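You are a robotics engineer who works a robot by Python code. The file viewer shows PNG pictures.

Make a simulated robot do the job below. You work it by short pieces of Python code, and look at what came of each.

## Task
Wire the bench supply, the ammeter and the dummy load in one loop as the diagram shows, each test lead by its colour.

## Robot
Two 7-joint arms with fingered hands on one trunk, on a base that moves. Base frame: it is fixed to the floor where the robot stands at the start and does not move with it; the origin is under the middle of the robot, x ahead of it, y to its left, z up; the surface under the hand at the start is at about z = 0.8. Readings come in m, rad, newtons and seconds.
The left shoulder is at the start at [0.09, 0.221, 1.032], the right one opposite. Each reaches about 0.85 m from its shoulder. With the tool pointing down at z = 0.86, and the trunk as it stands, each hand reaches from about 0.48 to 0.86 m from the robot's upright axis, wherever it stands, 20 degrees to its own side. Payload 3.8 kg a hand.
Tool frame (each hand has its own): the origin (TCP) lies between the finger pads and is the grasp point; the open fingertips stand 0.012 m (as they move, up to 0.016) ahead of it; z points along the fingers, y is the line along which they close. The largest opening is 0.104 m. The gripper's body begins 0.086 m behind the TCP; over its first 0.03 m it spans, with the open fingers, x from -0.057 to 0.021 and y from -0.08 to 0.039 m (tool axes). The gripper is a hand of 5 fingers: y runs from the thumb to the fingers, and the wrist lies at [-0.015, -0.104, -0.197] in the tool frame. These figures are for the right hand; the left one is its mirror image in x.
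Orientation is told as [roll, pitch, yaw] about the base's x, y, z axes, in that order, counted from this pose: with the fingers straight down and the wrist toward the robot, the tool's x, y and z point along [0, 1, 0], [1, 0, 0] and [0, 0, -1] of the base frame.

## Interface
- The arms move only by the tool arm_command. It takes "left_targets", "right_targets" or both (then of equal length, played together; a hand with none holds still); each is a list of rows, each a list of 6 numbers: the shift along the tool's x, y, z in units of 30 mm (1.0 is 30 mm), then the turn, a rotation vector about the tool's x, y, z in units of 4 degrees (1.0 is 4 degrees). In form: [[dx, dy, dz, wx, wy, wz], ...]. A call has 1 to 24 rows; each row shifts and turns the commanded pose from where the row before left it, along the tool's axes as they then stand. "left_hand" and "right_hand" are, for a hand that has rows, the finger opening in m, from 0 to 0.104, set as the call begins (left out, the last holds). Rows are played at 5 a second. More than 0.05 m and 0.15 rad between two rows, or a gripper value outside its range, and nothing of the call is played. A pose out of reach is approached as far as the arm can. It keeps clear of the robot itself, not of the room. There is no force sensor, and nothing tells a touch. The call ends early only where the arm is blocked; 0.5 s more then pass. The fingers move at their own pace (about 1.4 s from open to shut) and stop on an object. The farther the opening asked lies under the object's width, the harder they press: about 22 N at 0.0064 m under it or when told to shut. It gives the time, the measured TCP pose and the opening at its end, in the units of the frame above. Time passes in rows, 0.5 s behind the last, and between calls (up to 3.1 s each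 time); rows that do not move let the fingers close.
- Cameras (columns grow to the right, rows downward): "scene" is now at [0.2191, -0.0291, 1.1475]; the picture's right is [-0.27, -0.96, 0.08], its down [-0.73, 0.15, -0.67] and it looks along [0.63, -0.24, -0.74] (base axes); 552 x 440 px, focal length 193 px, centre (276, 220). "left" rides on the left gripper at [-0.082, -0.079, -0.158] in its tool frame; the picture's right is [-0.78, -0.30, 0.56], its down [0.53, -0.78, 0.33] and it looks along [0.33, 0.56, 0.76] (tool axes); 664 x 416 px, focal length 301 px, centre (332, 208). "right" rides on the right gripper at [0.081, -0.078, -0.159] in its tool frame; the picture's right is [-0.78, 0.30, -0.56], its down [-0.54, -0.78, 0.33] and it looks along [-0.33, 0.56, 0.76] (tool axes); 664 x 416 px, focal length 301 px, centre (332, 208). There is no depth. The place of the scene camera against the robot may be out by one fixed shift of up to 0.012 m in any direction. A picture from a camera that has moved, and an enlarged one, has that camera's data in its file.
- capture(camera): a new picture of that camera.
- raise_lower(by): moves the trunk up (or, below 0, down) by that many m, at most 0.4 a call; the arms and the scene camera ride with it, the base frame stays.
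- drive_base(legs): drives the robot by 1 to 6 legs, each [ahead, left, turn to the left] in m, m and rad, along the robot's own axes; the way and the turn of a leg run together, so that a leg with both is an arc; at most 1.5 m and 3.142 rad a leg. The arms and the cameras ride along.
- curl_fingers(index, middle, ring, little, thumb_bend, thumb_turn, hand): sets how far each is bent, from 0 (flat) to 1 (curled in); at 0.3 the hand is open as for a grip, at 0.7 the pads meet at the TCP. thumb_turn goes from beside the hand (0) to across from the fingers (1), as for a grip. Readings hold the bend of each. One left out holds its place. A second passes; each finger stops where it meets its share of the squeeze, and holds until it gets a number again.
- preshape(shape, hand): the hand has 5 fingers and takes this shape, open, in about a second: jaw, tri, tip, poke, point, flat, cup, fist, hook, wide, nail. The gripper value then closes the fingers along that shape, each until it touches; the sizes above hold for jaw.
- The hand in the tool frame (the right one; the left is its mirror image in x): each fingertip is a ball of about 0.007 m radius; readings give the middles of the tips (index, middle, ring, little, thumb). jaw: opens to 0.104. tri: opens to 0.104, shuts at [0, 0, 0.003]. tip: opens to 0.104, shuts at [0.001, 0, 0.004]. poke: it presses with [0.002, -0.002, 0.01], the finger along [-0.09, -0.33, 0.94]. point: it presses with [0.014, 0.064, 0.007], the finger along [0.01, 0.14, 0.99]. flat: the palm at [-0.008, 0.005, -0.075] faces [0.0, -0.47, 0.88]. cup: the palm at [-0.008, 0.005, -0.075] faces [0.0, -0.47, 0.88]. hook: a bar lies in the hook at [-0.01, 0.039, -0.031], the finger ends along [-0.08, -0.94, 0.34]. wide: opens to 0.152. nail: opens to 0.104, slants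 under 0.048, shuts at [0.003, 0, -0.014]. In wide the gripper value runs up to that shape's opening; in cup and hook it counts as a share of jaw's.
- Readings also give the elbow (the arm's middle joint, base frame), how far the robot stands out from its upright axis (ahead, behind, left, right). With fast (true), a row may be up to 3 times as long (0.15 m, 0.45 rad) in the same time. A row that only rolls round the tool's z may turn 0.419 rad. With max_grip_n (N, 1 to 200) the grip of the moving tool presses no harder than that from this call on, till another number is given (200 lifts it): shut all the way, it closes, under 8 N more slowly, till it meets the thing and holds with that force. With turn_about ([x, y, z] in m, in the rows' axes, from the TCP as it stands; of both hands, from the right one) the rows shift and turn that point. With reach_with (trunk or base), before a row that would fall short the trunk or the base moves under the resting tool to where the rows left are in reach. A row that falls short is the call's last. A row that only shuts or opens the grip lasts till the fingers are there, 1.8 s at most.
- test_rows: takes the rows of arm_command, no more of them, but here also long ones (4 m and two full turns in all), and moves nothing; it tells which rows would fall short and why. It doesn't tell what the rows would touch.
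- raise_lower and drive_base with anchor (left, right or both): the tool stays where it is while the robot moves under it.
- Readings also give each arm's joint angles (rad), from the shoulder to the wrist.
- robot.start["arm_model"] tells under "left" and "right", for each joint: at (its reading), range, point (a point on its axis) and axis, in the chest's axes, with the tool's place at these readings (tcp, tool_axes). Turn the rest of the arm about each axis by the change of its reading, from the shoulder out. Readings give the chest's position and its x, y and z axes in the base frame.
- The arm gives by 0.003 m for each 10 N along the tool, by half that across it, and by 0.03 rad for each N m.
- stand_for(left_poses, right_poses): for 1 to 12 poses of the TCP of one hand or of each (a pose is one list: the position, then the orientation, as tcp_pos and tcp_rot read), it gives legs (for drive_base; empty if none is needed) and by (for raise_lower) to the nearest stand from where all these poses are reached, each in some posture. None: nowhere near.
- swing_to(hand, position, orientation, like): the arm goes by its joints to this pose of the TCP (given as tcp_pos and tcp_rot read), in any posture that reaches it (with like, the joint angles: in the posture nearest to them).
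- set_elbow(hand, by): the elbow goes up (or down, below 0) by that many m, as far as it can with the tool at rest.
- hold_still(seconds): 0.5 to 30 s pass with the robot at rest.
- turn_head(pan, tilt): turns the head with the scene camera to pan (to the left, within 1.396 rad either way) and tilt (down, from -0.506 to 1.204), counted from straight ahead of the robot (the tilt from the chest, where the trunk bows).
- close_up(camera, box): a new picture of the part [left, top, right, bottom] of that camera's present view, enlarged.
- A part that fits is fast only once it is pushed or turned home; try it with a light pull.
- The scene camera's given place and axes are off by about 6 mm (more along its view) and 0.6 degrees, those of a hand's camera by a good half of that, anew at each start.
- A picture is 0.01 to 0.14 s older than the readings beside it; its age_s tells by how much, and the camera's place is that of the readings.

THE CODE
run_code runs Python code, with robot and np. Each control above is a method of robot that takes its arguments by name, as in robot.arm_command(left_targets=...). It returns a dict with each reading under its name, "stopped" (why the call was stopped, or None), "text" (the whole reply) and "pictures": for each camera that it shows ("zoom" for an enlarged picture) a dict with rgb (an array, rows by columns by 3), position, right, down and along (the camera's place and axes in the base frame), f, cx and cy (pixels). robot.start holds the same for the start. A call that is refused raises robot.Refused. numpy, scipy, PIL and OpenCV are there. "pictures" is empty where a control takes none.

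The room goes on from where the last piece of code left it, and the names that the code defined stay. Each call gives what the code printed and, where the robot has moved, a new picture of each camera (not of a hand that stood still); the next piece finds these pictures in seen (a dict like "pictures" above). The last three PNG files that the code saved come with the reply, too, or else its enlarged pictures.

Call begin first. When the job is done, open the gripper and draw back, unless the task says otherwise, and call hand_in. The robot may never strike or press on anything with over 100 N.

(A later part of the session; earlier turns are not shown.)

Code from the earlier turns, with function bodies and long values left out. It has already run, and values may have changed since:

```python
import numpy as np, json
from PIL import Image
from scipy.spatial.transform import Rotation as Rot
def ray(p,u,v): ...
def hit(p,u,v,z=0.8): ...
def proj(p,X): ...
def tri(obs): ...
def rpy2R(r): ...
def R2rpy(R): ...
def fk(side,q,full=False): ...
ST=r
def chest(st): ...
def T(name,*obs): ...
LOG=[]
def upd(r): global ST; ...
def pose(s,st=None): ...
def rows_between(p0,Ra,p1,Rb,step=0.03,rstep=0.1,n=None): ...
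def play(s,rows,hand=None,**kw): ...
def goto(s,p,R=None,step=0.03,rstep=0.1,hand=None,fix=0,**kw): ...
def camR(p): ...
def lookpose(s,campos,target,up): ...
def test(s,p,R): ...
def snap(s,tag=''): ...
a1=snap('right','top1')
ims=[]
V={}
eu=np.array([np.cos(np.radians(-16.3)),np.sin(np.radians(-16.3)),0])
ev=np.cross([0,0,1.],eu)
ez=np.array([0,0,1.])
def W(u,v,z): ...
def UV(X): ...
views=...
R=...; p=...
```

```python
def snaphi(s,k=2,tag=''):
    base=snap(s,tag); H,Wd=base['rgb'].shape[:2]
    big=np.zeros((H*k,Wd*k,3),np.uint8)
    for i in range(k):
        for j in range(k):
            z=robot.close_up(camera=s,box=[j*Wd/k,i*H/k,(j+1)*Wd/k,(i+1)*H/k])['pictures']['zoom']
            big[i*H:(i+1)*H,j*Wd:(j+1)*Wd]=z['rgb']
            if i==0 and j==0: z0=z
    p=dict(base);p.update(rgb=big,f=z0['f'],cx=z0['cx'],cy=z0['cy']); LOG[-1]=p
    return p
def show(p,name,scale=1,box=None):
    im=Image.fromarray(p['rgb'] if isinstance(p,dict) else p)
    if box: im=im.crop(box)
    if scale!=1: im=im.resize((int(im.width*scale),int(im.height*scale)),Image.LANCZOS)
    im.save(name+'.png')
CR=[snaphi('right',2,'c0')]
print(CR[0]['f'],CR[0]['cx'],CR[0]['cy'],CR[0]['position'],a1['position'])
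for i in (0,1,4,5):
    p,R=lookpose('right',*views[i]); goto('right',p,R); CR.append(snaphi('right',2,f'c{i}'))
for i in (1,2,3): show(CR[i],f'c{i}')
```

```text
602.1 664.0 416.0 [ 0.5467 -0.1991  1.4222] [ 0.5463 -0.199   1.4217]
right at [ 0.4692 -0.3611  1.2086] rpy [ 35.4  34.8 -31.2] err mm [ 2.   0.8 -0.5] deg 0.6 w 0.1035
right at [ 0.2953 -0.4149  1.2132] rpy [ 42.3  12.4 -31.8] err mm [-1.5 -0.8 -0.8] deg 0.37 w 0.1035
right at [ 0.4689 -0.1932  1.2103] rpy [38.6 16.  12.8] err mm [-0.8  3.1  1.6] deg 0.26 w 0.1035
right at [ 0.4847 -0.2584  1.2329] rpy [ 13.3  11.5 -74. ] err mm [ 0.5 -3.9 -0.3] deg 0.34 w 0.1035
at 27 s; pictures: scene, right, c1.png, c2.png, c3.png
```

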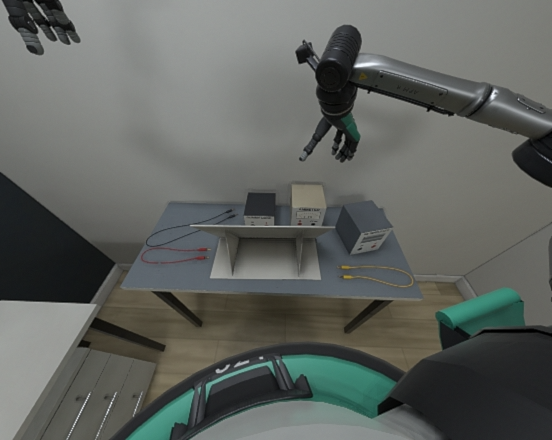

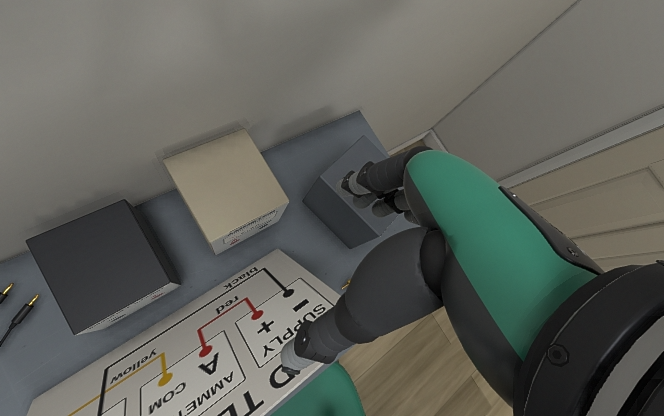

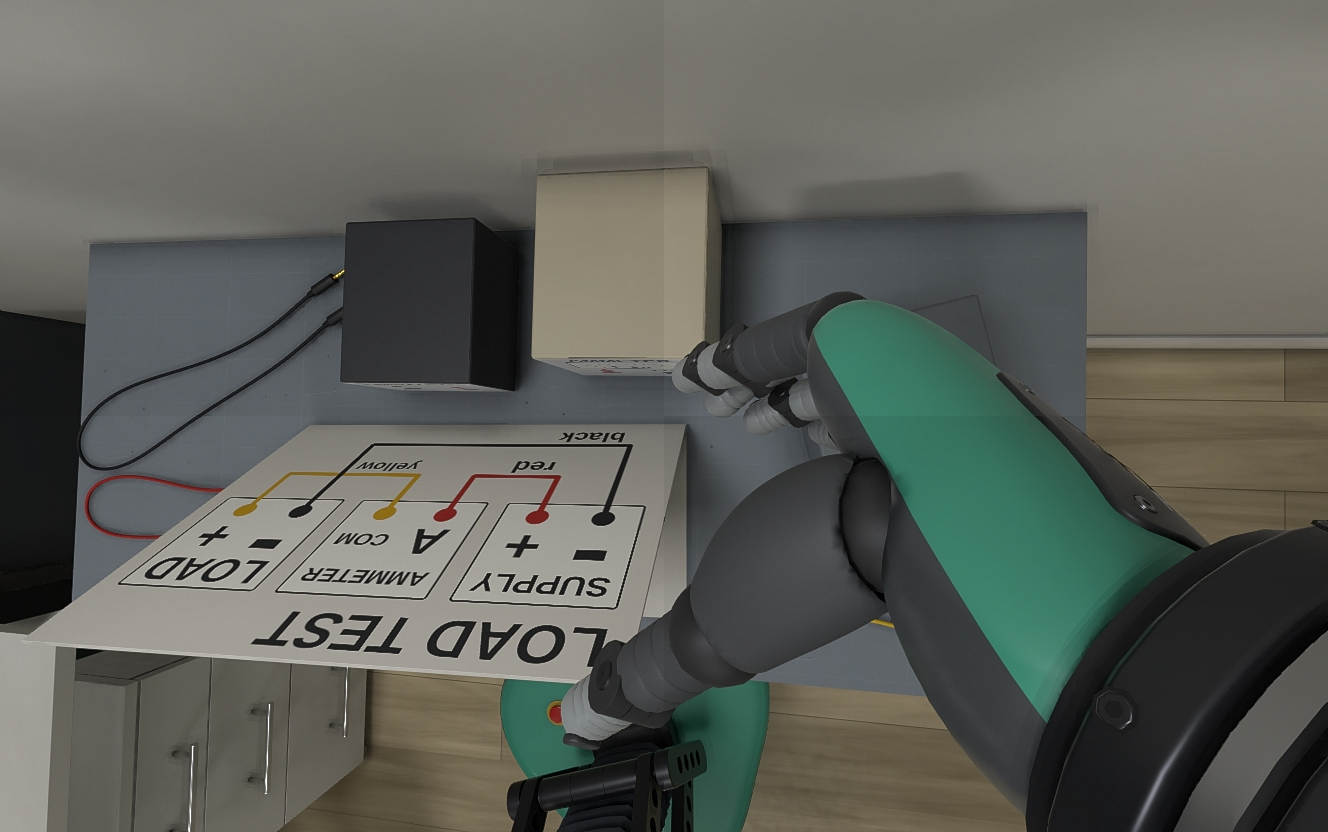

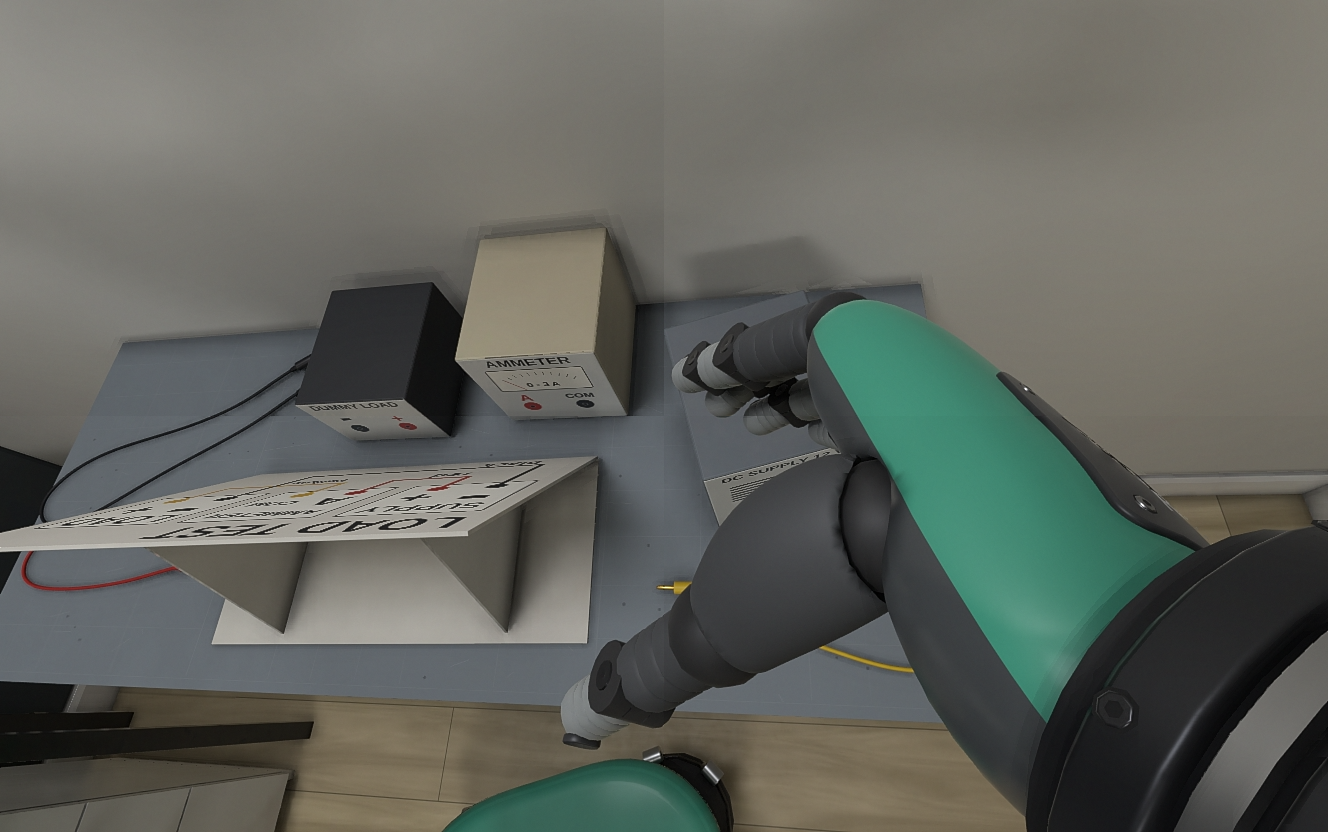

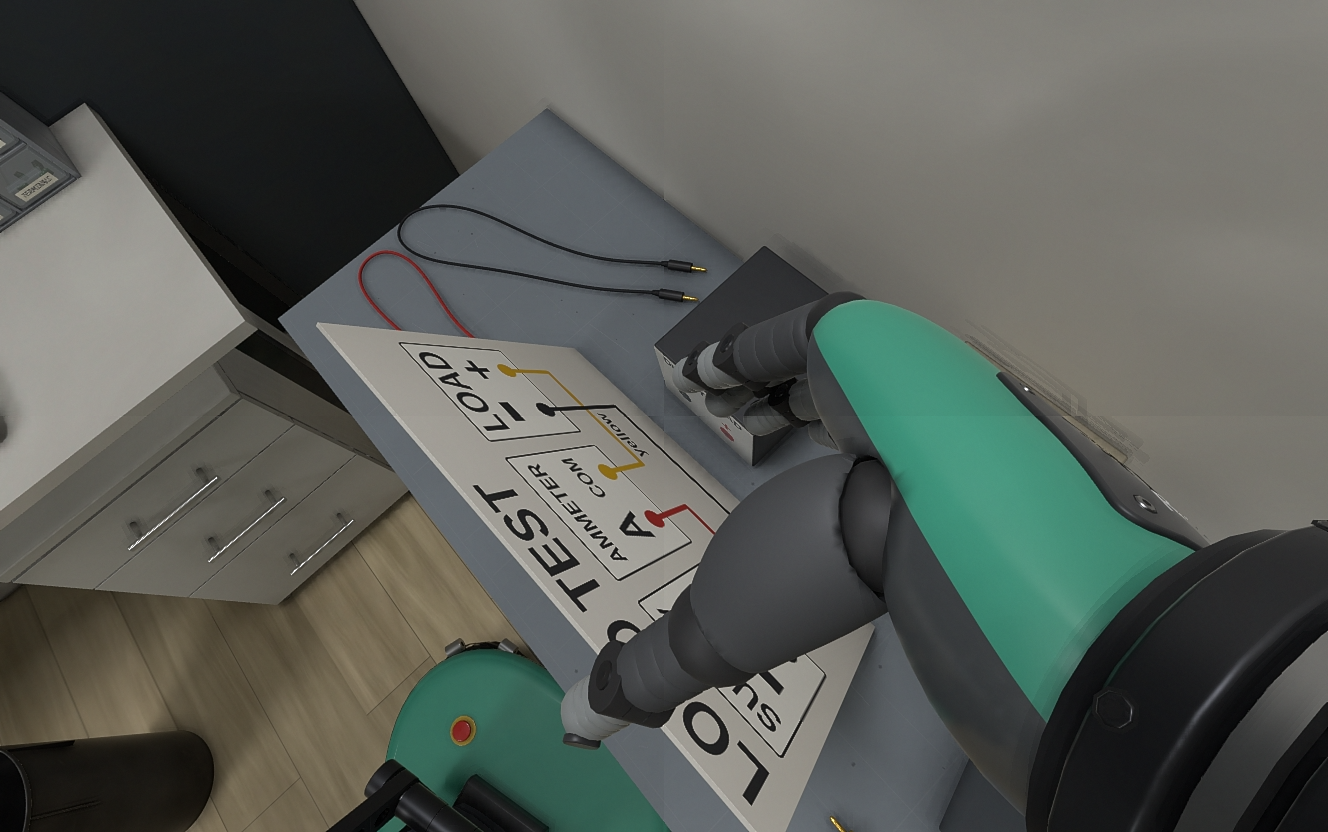

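```python
p,R=lookpose('right',W(0.40,-0.42,1.36),W(0.6,-0.25,0.85),eu+0.8*ev)
print(test('right',p,R)[:200])
goto('right',p,R);CR.append(snaphi('right',2,'c6'))
viewsL=[(W(0.58,0.2,1.42),W(0.6,0.15,0.8),eu),
       (W(0.38,0.3,1.42),W(0.62,0.25,0.85),eu),
       (W(0.5,0.05,1.42),W(0.6,-0.1,0.85),eu-ev),
       (W(0.55,0.15,1.42),W(0.6,0.25,0.85),eu+ev*0.7)]
CL=[]
for v in viewsL:
    p,R=lookpose('left',*v); t=test('left',p,R); print(UV(p),t[:150])
    if t.startswith('every'):
        goto('left',p,R); CL.append(snaphi('left',2,'cl'))
for i in range(min(3,len(CL))): show(CL[i],f'cl{i}')
```

```text
right hand would fall short: row 9, 10 (row 9: joint 7 at its end (1 is at the shoulder); short by 0.006 m and 0.035 rad; another posture of the arm reaches the last pose; with reach_with the robot lo
right at [ 0.3386 -0.4598  1.1798] rpy [31.6 10.  -4.5] err mm [22.7 29.9  7.8] deg 9.57 w 0.1035
[0.552  0.182  1.2273] every row is in reach
left fingertips at the last pose, as now bent (base frame): [[0.628, 0.013, 1.196], [0.623, 0.028, 1.188], [0.621, 0.044, 1.183]
left at [0.5763 0.0199 1.2293] rpy [-29.6  33.6   1.3] err mm [-4.6  0.1  2. ] deg 0.14 w 0.1038
[0.4229 0.2809 1.2302] every row is in reach
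left fingertips at the last pose, as now bent (base frame): [[0.545, 0.144, 1.216], [0.543, 0.157, 1.205], [0.542, 0.173, 1.198]
left at [0.4871 0.1515 1.2292] rpy [-36.8  13.6   0.2] err mm [ 2.4  0.6 -1. ] deg 0.11 w 0.1038
[0.5069 0.0227 1.2265] every row is in reach
left fingertips at the last pose, as now bent (base frame): [[0.528, -0.165, 1.208], [0.536, -0.153, 1.198], [0.547, -0.141, 1.1
left at [ 0.4964 -0.1218  1.2259] rpy [-33.6  18.4 -44.5] err mm [ 3.5 -1.3 -0.6] deg 0.28 w 0.1038
[0.54   0.1622 1.2251] every row is in reach
left fingertips at the last pose, as now bent (base frame): [[0.605, 0.034, 1.202], [0.594, 0.045, 1.195], [0.583, 0.058, 1.192]
left at [0.5601 0.0057 1.2247] rpy [-22.1  22.7  40.2] err mm [-3.7  1.5 -0.4] deg 0.34 w 0.1038
at 42 s; pictures: scene, right, left, cl0.png, cl1.png, cl2.png
```

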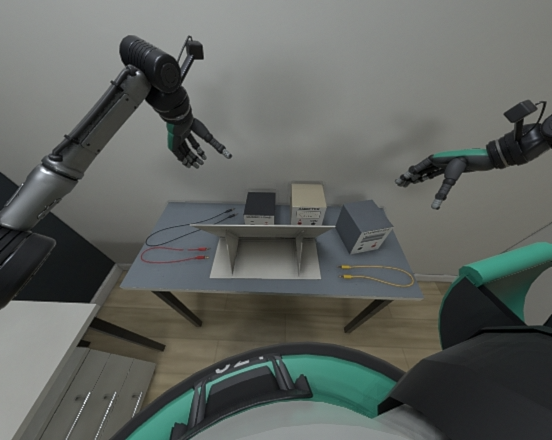

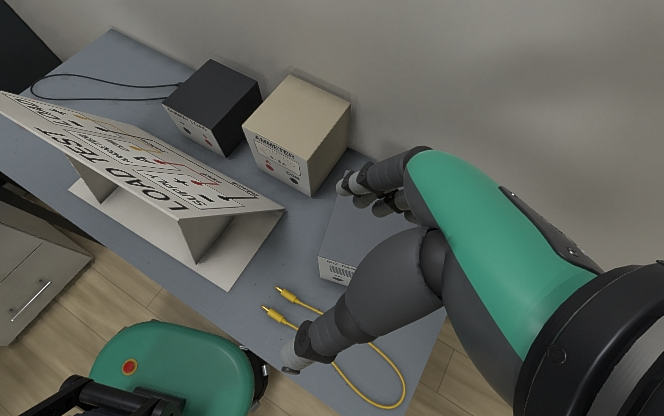

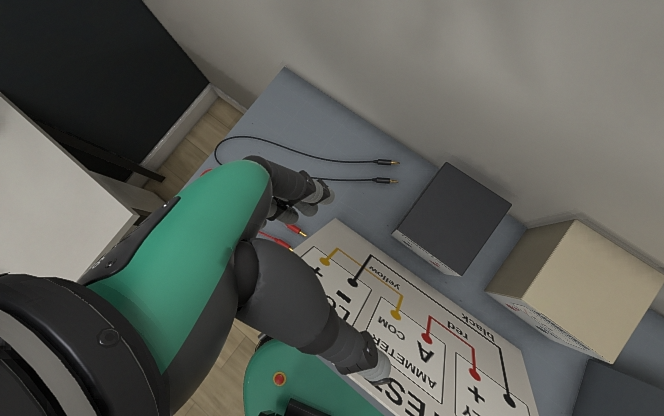

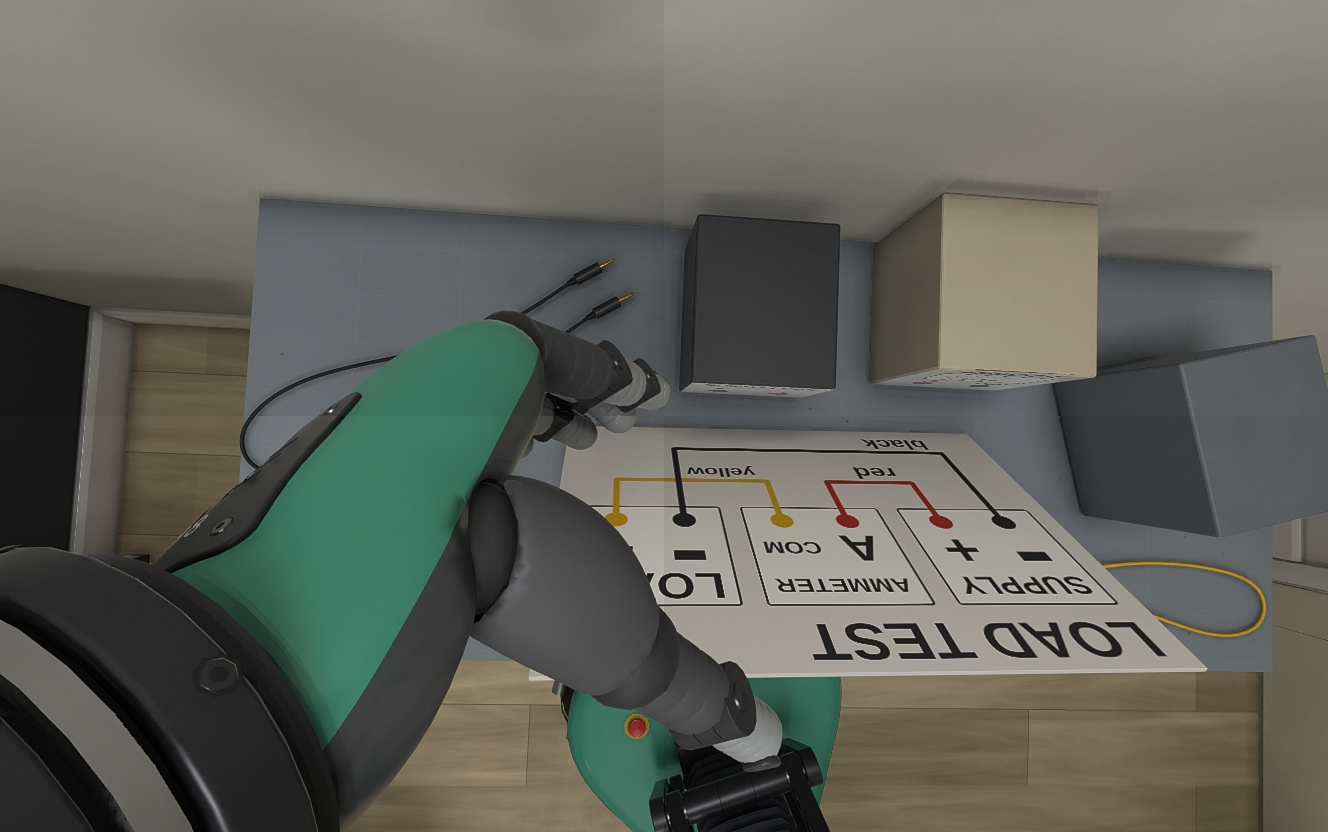

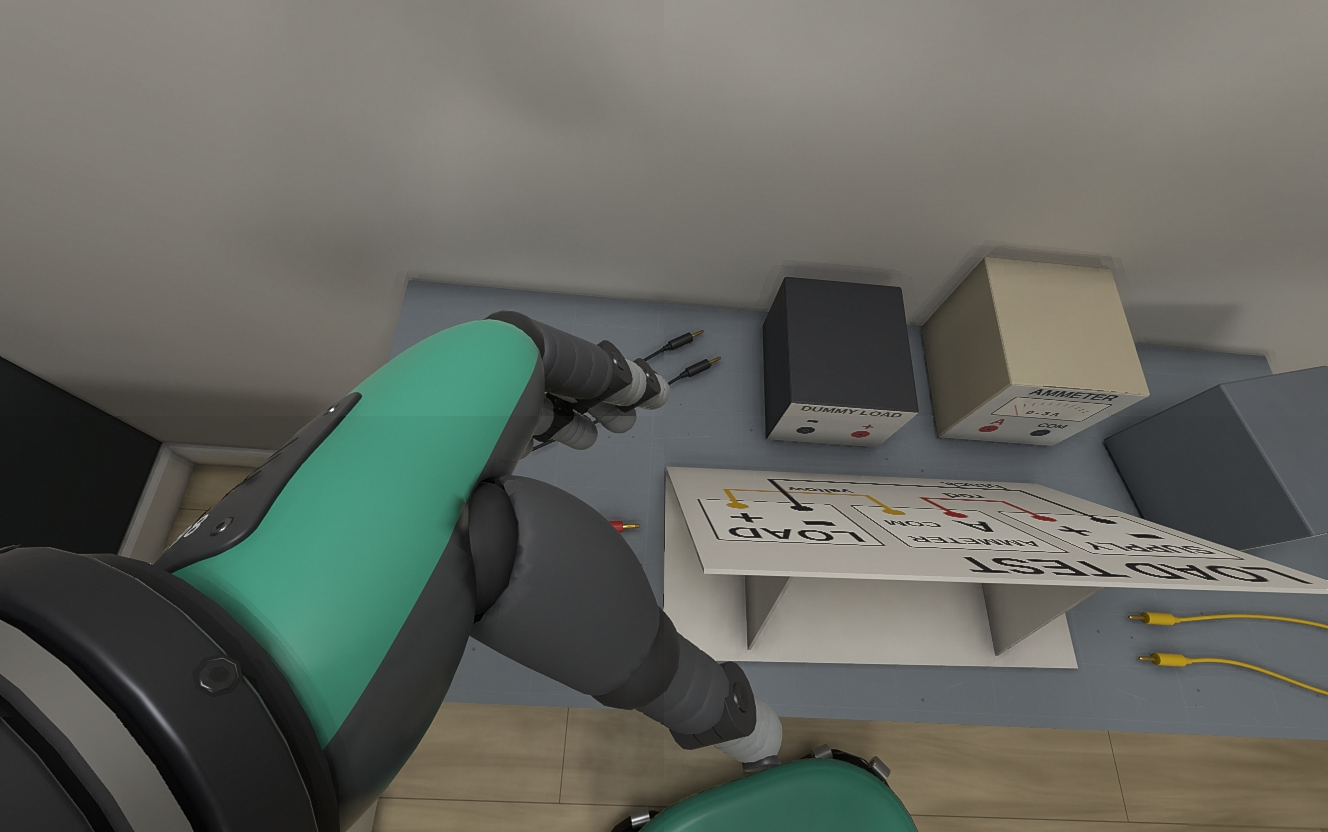

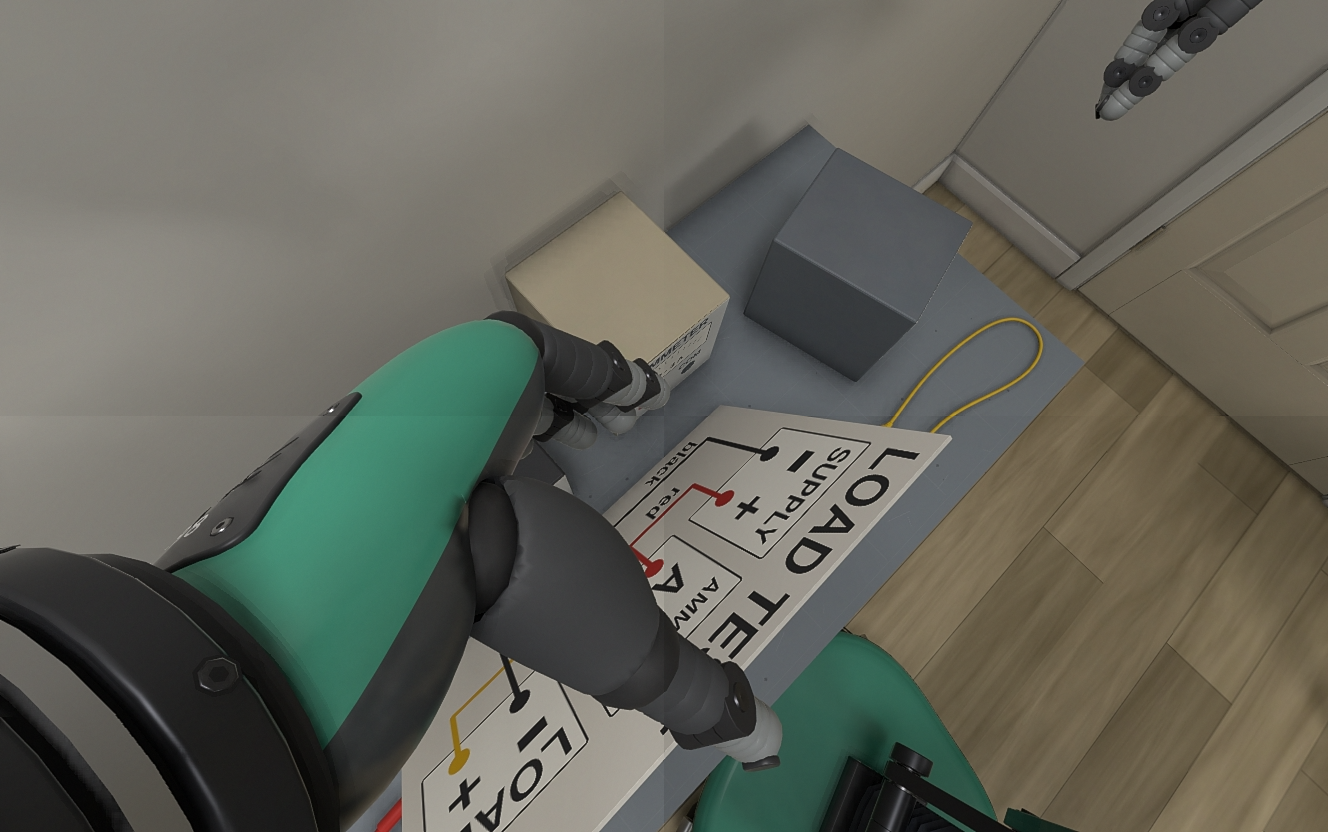

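```python
show(CR[4],'c4');show(CR[5],'c5');show(CL[3],'cl3')
```

```text
at 42 s; pictures: c4.png, c5.png, cl3.png
```

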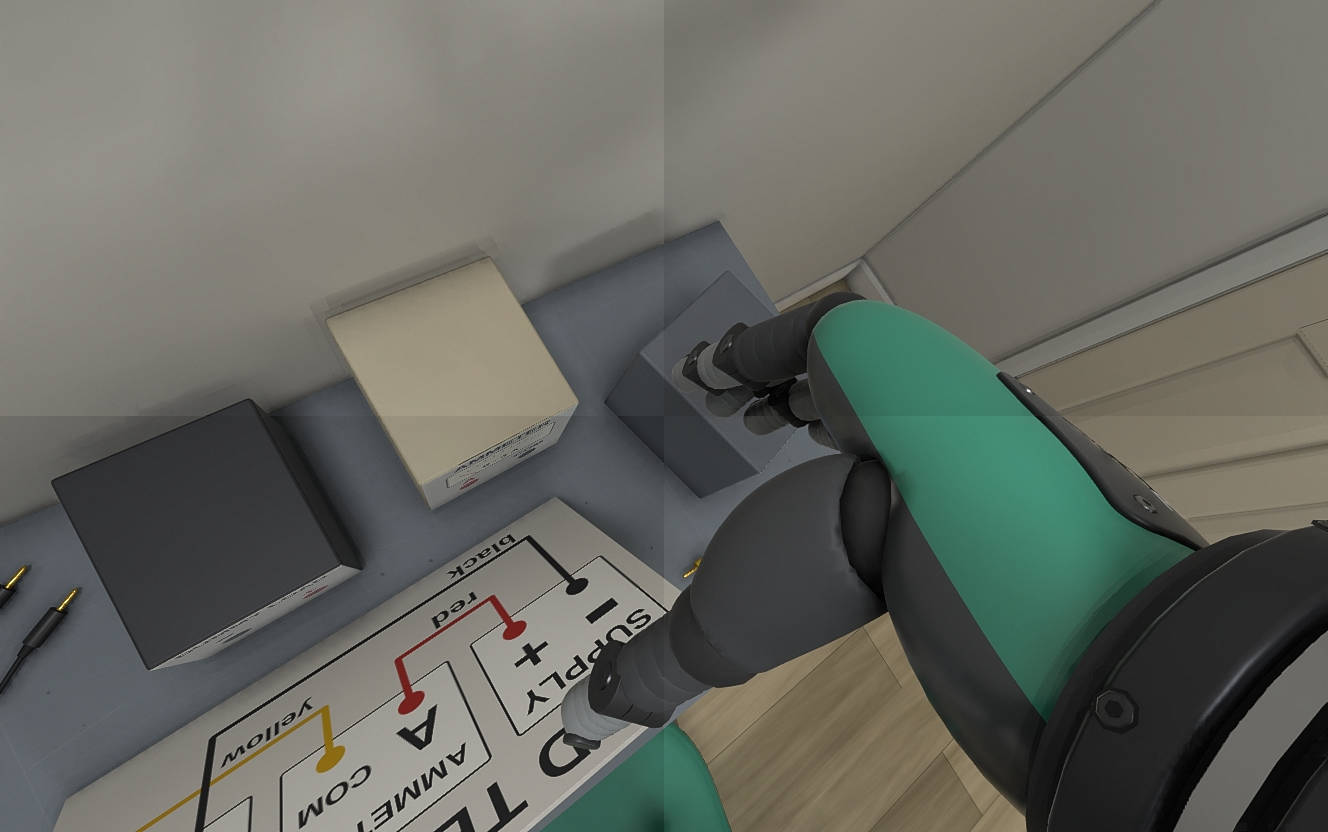

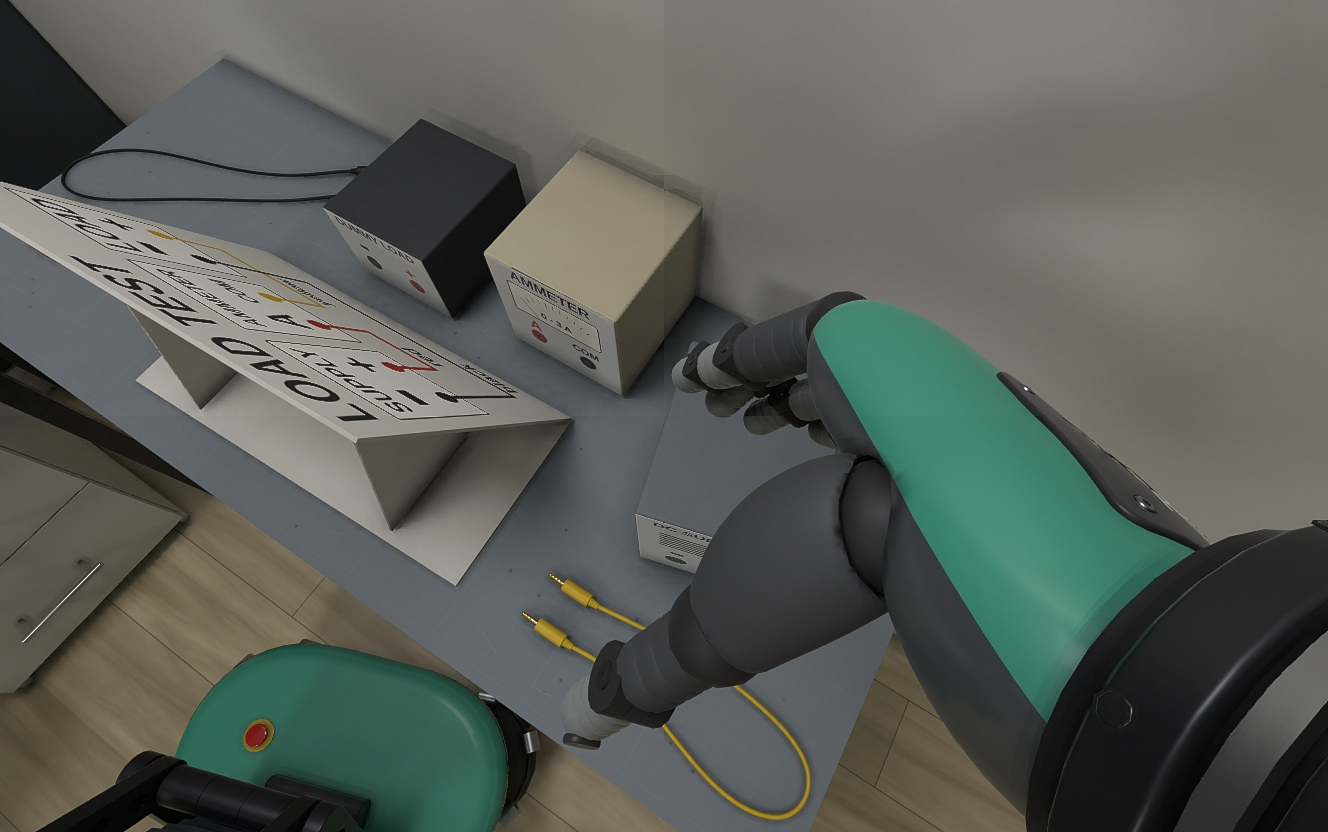

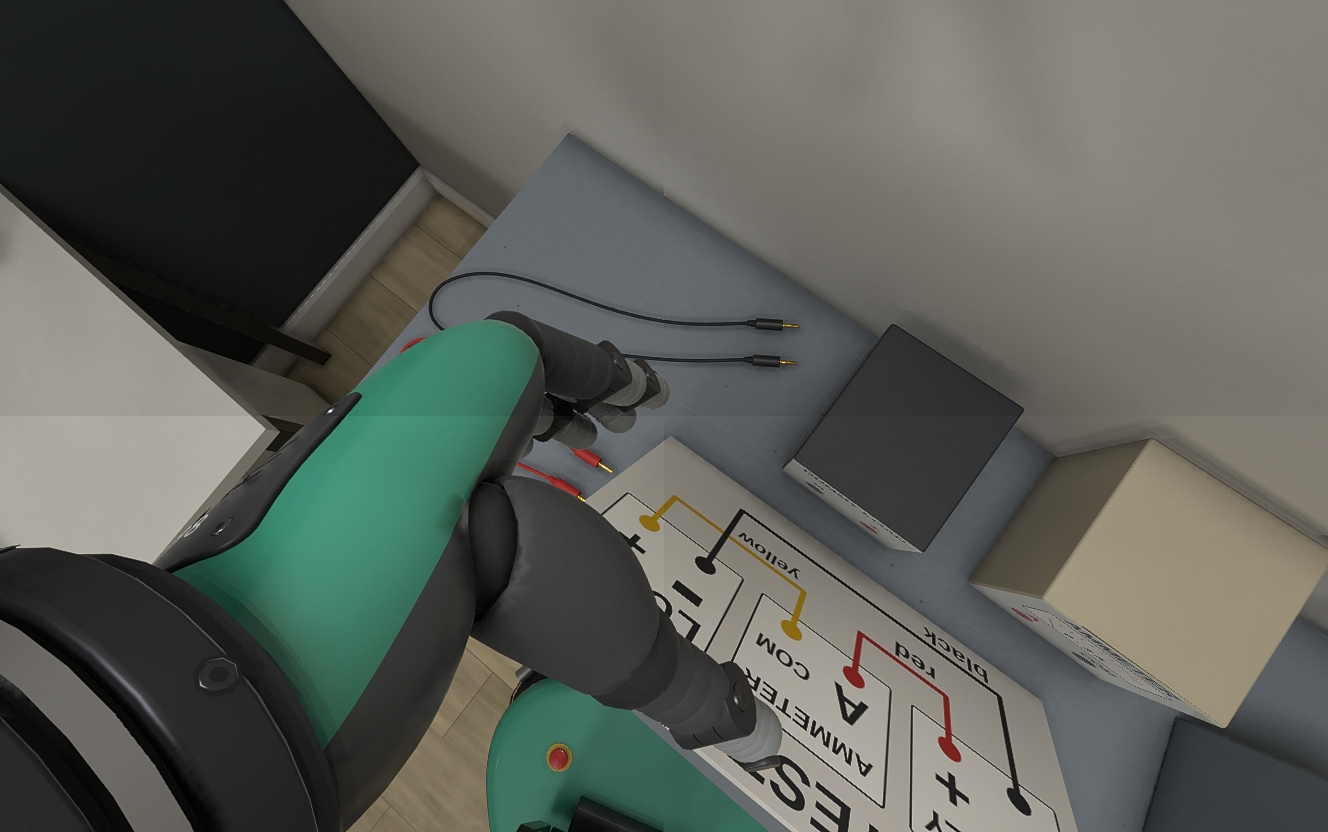

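```python
from scipy.optimize import least_squares
OBS={}
def add(p,**kw):
    for k,(u,v) in kw.items(): OBS.setdefault(k,[]).append((p,u,v))
add(CR[1],tBL=(90,243),tBR=(1087,211),lTBL=(346,223),lTBR=(475,218),lTFL=(341,382),lTFR=(469,385),lBFR=(515,391),aTBL=(537,175),aTBR=(708,166),aTFL=(531,358),
    bBL=(309,425),bBR=(686,424),dLp=(245,511),dLm=(300,511),dC=(384,513),dA=(445,514),dSp=(537,516),dSm=(603,518),sTBR=(978,295))
add(CR[2],tBL=(122,342),tBR=(920,283),lTBL=(331,291),lTBR=(432,282),lTFL=(295,404),lTFR=(406,397),lBFR=(452,437),aTBL=(480,239),aTBR=(605,227),aTFL=(455,360),aTFR=(594,351),aBFR=(627,416),
    Lm=(359.5,428),Lp=(407.5,426),A=(532.5,406),COM=(585,404),bBR=(597,457),bTR=(468,533),fFL=(212,644),fFR=(587,643),y1=(657,589),sTBL=(665,329),sTFL=(704,481))
add(CR[3],tBL=(548,109),tFL=(279,318),lTBL=(765,246),lBFR=(754,466),bBL=(577,347),dLp=(508,371),dLm=(546,409),dC=(608,472),dA=(654,518),k1=(707,270),k2=(697,299),Lp=(727,434),bTL=(317,324),bBR=(873,624))
add(CR[4],tBR=(720,220),lTBL=(52,481),lTBR=(250,398),lTFL=(149,669),lTFR=(341,565),lBFR=(361,569),aTBL=(327,320),aTBR=(489,256),aTFL=(423,486),aTFR=(578,402),aBFL=(432,509),
    bBL=(65,800),bBR=(555,498),dC=(330,759),dA=(411,702),dSp=(514,630),dSm=(577,586),k1=(27,566),k2=(78,588),sTBR=(728,270),sTBL=(640,352),sBBL=(605,402),sBFL=(700,497),sTFL=(761,474))
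add(CR[5],tBL=(224,58),lTBL=(422,119),lTBR=(515,165),lTFL=(323,208),lTFR=(423,262),lBFR=(453,318),aTBL=(582,150),aTBR=(702,208),aTFL=(484,254),aTFR=(614,322),aBFR=(624,396),
    Lm=(374.5,262),Lp=(417.5,286.5),A=(539,335),COM=(588.5,362.5),bBR=(571,419),bTR=(358,440),fFL=(136,380),fFR=(457,585),y1=(549,574),y2=(523,613),sTFL=(636,513),sBFL=(640,556),Sm=(676,560))
add(CL[0],tBL=(260,198),tBR=(1273,269),lTBL=(699,214),lTBR=(840,224),lTFL=(691,383),lTFR=(836,389),lBFL=(680,391),aTBL=(944,193),aTBR=(1098,205),aTFL=(940,369),aTFR=(1097,377),aBFL=(871,382),
    k1=(614,259),k2=(634,294),bBR=(967,434),bTR=(1206,669),dLm=(684,520),dC=(781,521),dA=(847,521),dSp=(941,521),dSm=(1003,522),sTBL=(1181,364),sTBR=(1315,336),sTFL=(1219,536),sBFL=(1080,514),tFR=(1272,671))
add(CL[1],tBL=(409,280),lTBL=(785,277),lTBR=(901,287),lTFL=(791,403),lTFR=(919,413),lBFL=(767,438),lBFR=(879,447),aTBL=(986,257),aTBR=(1111,269),aTFL=(1011,385),aTFR=(1149,396),aBFL=(938,437),aBFR=(1051,445),
    Lm=(805.5,430),Lp=(860.5,434),A=(989,428.5),COM=(1041,433),k1=(703,331),k2=(721,358),r1=(640,526),bBL=(667,467),bTL=(704,571),fFR=(1077,668),y1=(1129,618),y2=(1139,659),sTBL=(1221,384),sBBL=(1104,441),sTFL=(1312,536))
add(CL[2],tBR=(809,125),aTBL=(506,275),aTBR=(621,191),aTFR=(730,297),sTBR=(837,149),sTFR=(972,224),sTBL=(776,239),sTFL=(915,323),sBBL=(744,314),sBFL=(856,381),bBR=(719,406),bTR=(951,437),dSm=(768,455),dSp=(724,498),dLm=(520,701),dLp=(459,761),COM=(688,367),tFR=(1085,360))
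add(CL[3],tBL=(569,133),lTBL=(893,324),lTBR=(1024,409),lTFL=(794,458),lTFR=(923,552),lBFL=(783,467),aTBL=(1150,438),aTFL=(1043,597),aTFR=(1226,727),aBFL=(970,582),k1=(800,326),k2=(797,363),r1=(612,471),
    bBL=(671,436),bBR=(1042,701),dLp=(650,522),dLm=(705,565),dC=(791,629),dA=(854,677),dSp=(949,750),dSm=(1019,800),sBBL=(1177,716))
def applyc(p,c):
    Rc=camR(p); Rn=Rc@Rot.from_rotvec(c[3:6]).as_matrix()
    q=dict(p); q.update(position=np.array(p['position'])+Rc@c[:3],right=Rn[:,0],down=Rn[:,1],along=Rn[:,2]); return q
def BA(OBS):
    names=[k for k in OBS if len(OBS[k])>=2]
    pics=[];
    for k in names:
        for p,u,v in OBS[k]:
            if not any(p is q for q in pics): pics.append(p)
    idx=lambda p:[i for i,q in enumerate(pics) if q is p][0]
    ob=[(j,idx(p),u,v) for j,k in enumerate(names) for p,u,v in OBS[k]]
    X0=np.array([tri(OBS[k])[0] for k in names]); n=len(pics)
    def res(x):
        c={'left':x[:6],'right':x[6:12]}; d=x[12:12+6*n].reshape(n,6); X=x[12+6*n:].reshape(-1,3)
        Q=[applyc(p,c[p['cam']]+d[i]) for i,p in enumerate(pics)]
        r=[(proj(Q[i],X[j])-[u,v])/0.8 for j,i,u,v in ob]
        return np.concatenate(r+[x[:3]/0.004,x[3:6]/0.008,x[6:9]/0.004,x[9:12]/0.008,(d[:,:3]/0.0005).ravel(),(d[:,3:]/0.001).ravel()])
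    s=least_squares(res,np.concatenate([np.zeros(12+6*n),X0.ravel()]),loss='soft_l1',x_scale=0.001)
    r=s.fun[:2*len(ob)].reshape(-1,2)*0.8
    cov=np.linalg.inv(s.jac.T@s.jac)
    print('rms',np.sqrt((r**2).mean()),'sd',np.sqrt(np.diag(cov))[:12]*1000)
    for (j,i,u,v),e in zip(ob,r):
        if np.linalg.norm(e)>2.2: print('out',names[j],i,e)
    print('per-pic',np.round(s.x[12:12+6*n].reshape(n,6)*1000,1))
    return {'left':s.x[:6],'right':s.x[6:12]},dict(zip(names,s.x[12+6*n:].reshape(-1,3)))
CC,PT=BA(OBS)
print(CC)
for k in sorted(PT): print(k,PT[k],UV(PT[k]))
```

```text
rms 0.6525195698858873 sd [1.082  1.3572 1.9888 1.9217 1.7364 2.0628 0.9395 1.1942 1.915  1.5972 1.7178 2.0528]
out lTFR 1 [-1.8384  2.3484]
out lBFR 7 [2.2806 0.1134]
out aTBL 3 [-2.9379  0.3744]
out aTBL 6 [3.0447 0.2032]
out aTFL 7 [-2.4242 -0.1686]
out bBL 2 [-2.9571  0.4603]
out bBR 2 [1.1238 2.0544]
out sBFL 4 [2.622  0.2879]
per-pic [[ 0.3 -0.2  0.1  0.2  1.6  0.1]
 [-0.2  0.3  0.  -0.3 -0.5 -0.1]
 [-0.   0.3 -0.5 -0.6 -0.3 -0.1]
 [-0.  -0.4 -0.1  0.6  0.1 -0.2]
 [-0.2 -0.1  0.1 -0.3  0.   0. ]
 [-0.2 -0.8  0.1  1.9 -0.9 -0.3]
 [ 0.1  0.3 -0.1  0.1  0.4  1.1]
 [-0.1 -0.   0.3  0.1 -0.2  0.3]
 [ 0.2  0.4 -0.2 -0.7  0.2 -0.8]]
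{'left': array([-0.0053, -0.    , -0.004 ,  0.011 , -0.0024, -0.0155]), 'right': array([-0.0004,  0.0012, -0.0031, -0.0048, -0.0027, -0.0061])}
A [ 0.5842 -0.2774  0.843 ] [ 0.6386 -0.1023  0.843 ]
COM [ 0.5657 -0.3349  0.8423] [ 0.637  -0.1627  0.8423]
Lm [ 0.6306 -0.075   0.8423] [0.6263 0.105  0.8423]
Lp [ 0.612  -0.1324  0.842 ] [0.6245 0.0447 0.842 ]
aBFL [ 0.5977 -0.2427  0.8052] [ 0.6418 -0.0652  0.8052]
aBFR [ 0.5557 -0.3722  0.8051] [ 0.6378 -0.2013  0.8051]
aTBL [ 0.7373 -0.2861  0.945 ] [ 0.7879 -0.0676  0.945 ]
aTBR [ 0.6955 -0.4172  0.9451] [ 0.7847 -0.2052  0.9451]
aTFL [ 0.5966 -0.2405  0.9442] [ 0.6401 -0.0634  0.9442]
aTFR [ 0.5549 -0.3719  0.9449] [ 0.6369 -0.2012  0.9449]
bBL [0.6362 0.0746 0.8106] [0.5897 0.2501 0.8106]
bBR [ 0.5174 -0.3274  0.8077] [ 0.5885 -0.169   0.8077]
bTL [0.4913 0.1176 1.0674] [0.4386 0.2508 1.0674]
bTR [ 0.3729 -0.2854  1.066 ] [ 0.438  -0.1692  1.066 ]
dA [ 0.4963 -0.1313  0.94  ] [0.5132 0.0132 0.94  ]
dC [ 0.5117 -0.0784  0.9395] [0.5131 0.0684 0.9395]
dLm [ 0.5343 -0.0022  0.9404] [0.5134 0.1479 0.9404]
dLp [0.5501 0.0502 0.9396] [0.5139 0.2026 0.9396]
dSm [ 0.4584 -0.2602  0.9393] [ 0.513  -0.1211  0.9393]
dSp [ 0.4739 -0.2079  0.9399] [ 0.5132 -0.0665  0.9399]
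fFL [0.4505 0.1233 0.8096] [0.3977 0.2448 0.8096]
fFR [ 0.3337 -0.2739  0.8029] [ 0.3971 -0.1692  0.8029]
k1 [ 0.7908 -0.014   0.8071] [0.7629 0.2085 0.8071]
k2 [ 0.7508 -0.0238  0.8087] [0.7273 0.1879 0.8087]
lBFL [ 0.6421 -0.0432  0.81  ] [0.6284 0.1388 0.81  ]
lBFR [ 0.6026 -0.1656  0.8078] [0.6248 0.0102 0.8078]
lTBL [ 0.7821 -0.0885  0.9051] [0.7755 0.1346 0.9051]
lTBR [ 0.7434 -0.21    0.9048] [0.7724 0.0071 0.9048]
lTFL [ 0.6416 -0.0432  0.9041] [0.6279 0.1386 0.9041]
lTFR [ 0.6023 -0.1649  0.9043] [0.6244 0.0108 0.9043]
r1 [0.5808 0.1192 0.8119] [0.524  0.2774 0.8119]
sBBL [ 0.5463 -0.443   0.8017] [ 0.6487 -0.2719  0.8017]
sBFL [ 0.399  -0.432   0.8035] [ 0.5042 -0.3027  0.8035]
sTBL [ 0.546  -0.4405  0.9543] [ 0.6477 -0.2696  0.9543]
sTBR [ 0.5378 -0.5679  0.9537] [ 0.6756 -0.3941  0.9537]
sTFL [ 0.3986 -0.4309  0.9525] [ 0.5035 -0.3017  0.9525]
tBL [0.9371 0.311  0.8019] [0.8121 0.5615 0.8019]
tBR [ 0.599  -0.7354  0.8024] [ 0.7813 -0.5378  0.8024]
tFR [ 0.1614 -0.6142  0.7842] [ 0.3273 -0.5442  0.7842]
y1 [ 0.3619 -0.3535  0.8065] [ 0.4465 -0.2377  0.8065]
y2 [ 0.3241 -0.3414  0.8059] [ 0.4069 -0.2367  0.8059]
at 42 s; pictures: none, as the robot has not moved
```

```python
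def cal(p): 
    if p['cam'] in CC and not p.get('cald'):
        q=applyc(p,CC[p['cam']]); q['cald']=True; return q
    return p
X,e=tri([(cal(CR[3]),245,320),(cal(CL[3]),268,429)]);print('desk corner',X,UV(X),e)
for uv in ((86,103),(0,510),(78,176),(0,235)):
    Y=hit(cal(CR[3]),*uv,X[2]);print(uv,Y,UV(Y))
for up in (ev,ev+eu,eu+0.3*ev):
    p,R=lookpose('left',W(0.2,0.5,1.55),W(0.1,0.85,0.8),up); print(UV(p),np.degrees(R2rpy(R)),test('left',p,R)[:300])
```

```text
desk corner [0.4909 0.5429 0.7591] [0.3188 0.6588 0.7591] [0.0, 0.0]
(86, 103) [0.6828 1.1331 0.7591] [0.3373 1.2792 0.7591]
(0, 510) [0.136  0.6578 0.7591] [-0.054   0.6695  0.7591]
(78, 176) [0.5636 1.0113 0.7591] [0.2571 1.1289 0.7591]
(0, 235) [0.4241 1.0461 0.7591] [0.1135 1.1231 0.7591]
[0.1774 0.5497 1.3623] [-25.1324   7.9008  92.3711] every row is in reach
left fingertips at the last pose, as now bent (base frame): [[0.333, 0.535, 1.357], [0.318, 0.534, 1.348], [0.301, 0.534, 1.345], [0.279, 0.532, 1.356], [0.331, 0.419, 1.371]]
[0.1528 0.5576 1.3692] [-6.0185 13.449  54.3089] every row is in reach
left fingertips at the last pose, as now bent (base frame): [[0.344, 0.534, 1.356], [0.331, 0.544, 1.353], [0.318, 0.555, 1.355], [0.305, 0.566, 1.372], [0.273, 0.445, 1.383]]
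[0.1447 0.569  1.3756] [ 2.1802 21.505  33.4254] every row is in reach
left fingertips at the last pose, as now bent (base frame): [[0.35, 0.529, 1.354], [0.341, 0.544, 1.353], [0.334, 0.56, 1.357], [0.33, 0.574, 1.376], [0.256, 0.475, 1.398]]
at 42 s; pictures: scene
```

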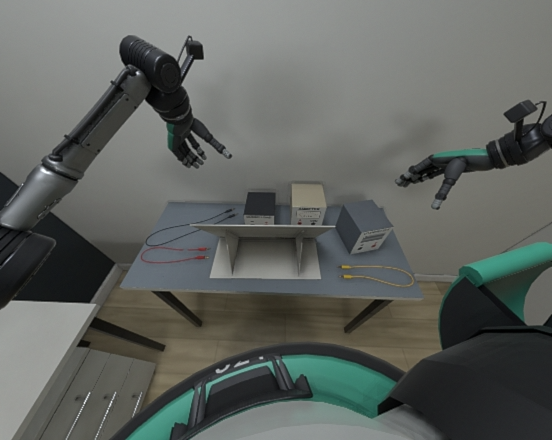

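```python
p,R=lookpose('left',W(0.2,0.5,1.55),W(0.1,0.85,0.8),ev)
goto('left',p,R); D1=snaphi('left',2,'desk1'); show(D1,'d1')
p,R=lookpose('left',W(0.1,0.62,1.55),W(0.1,0.7,0.8),ev-0.3*eu); t=test('left',p,R);print(t[:200])
if t.startswith('every'):
    goto('left',p,R); D2=snaphi('left',2,'desk2'); show(D2,'d2')
```

```text
left at [0.3283 0.4773 1.3652] rpy [-25.    7.7  92.2] err mm [ 3.7 -0.5  2.9] deg 0.28 w 0.1038
every row is in reach
left fingertips at the last pose, as now bent (base frame): [[0.268, 0.603, 1.327], [0.255, 0.595, 1.318], [0.24, 0.588, 1.314], [0.218, 0.583, 1.324], [0.296, 0.503, 1.382]]
left at [0.278  0.5542 1.3557] rpy [-28.   29.1 109. ] err mm [-0.5  1.6  0.5] deg 0.29 w 0.1038
at 48 s; pictures: scene, left, d1.png, d2.png
```

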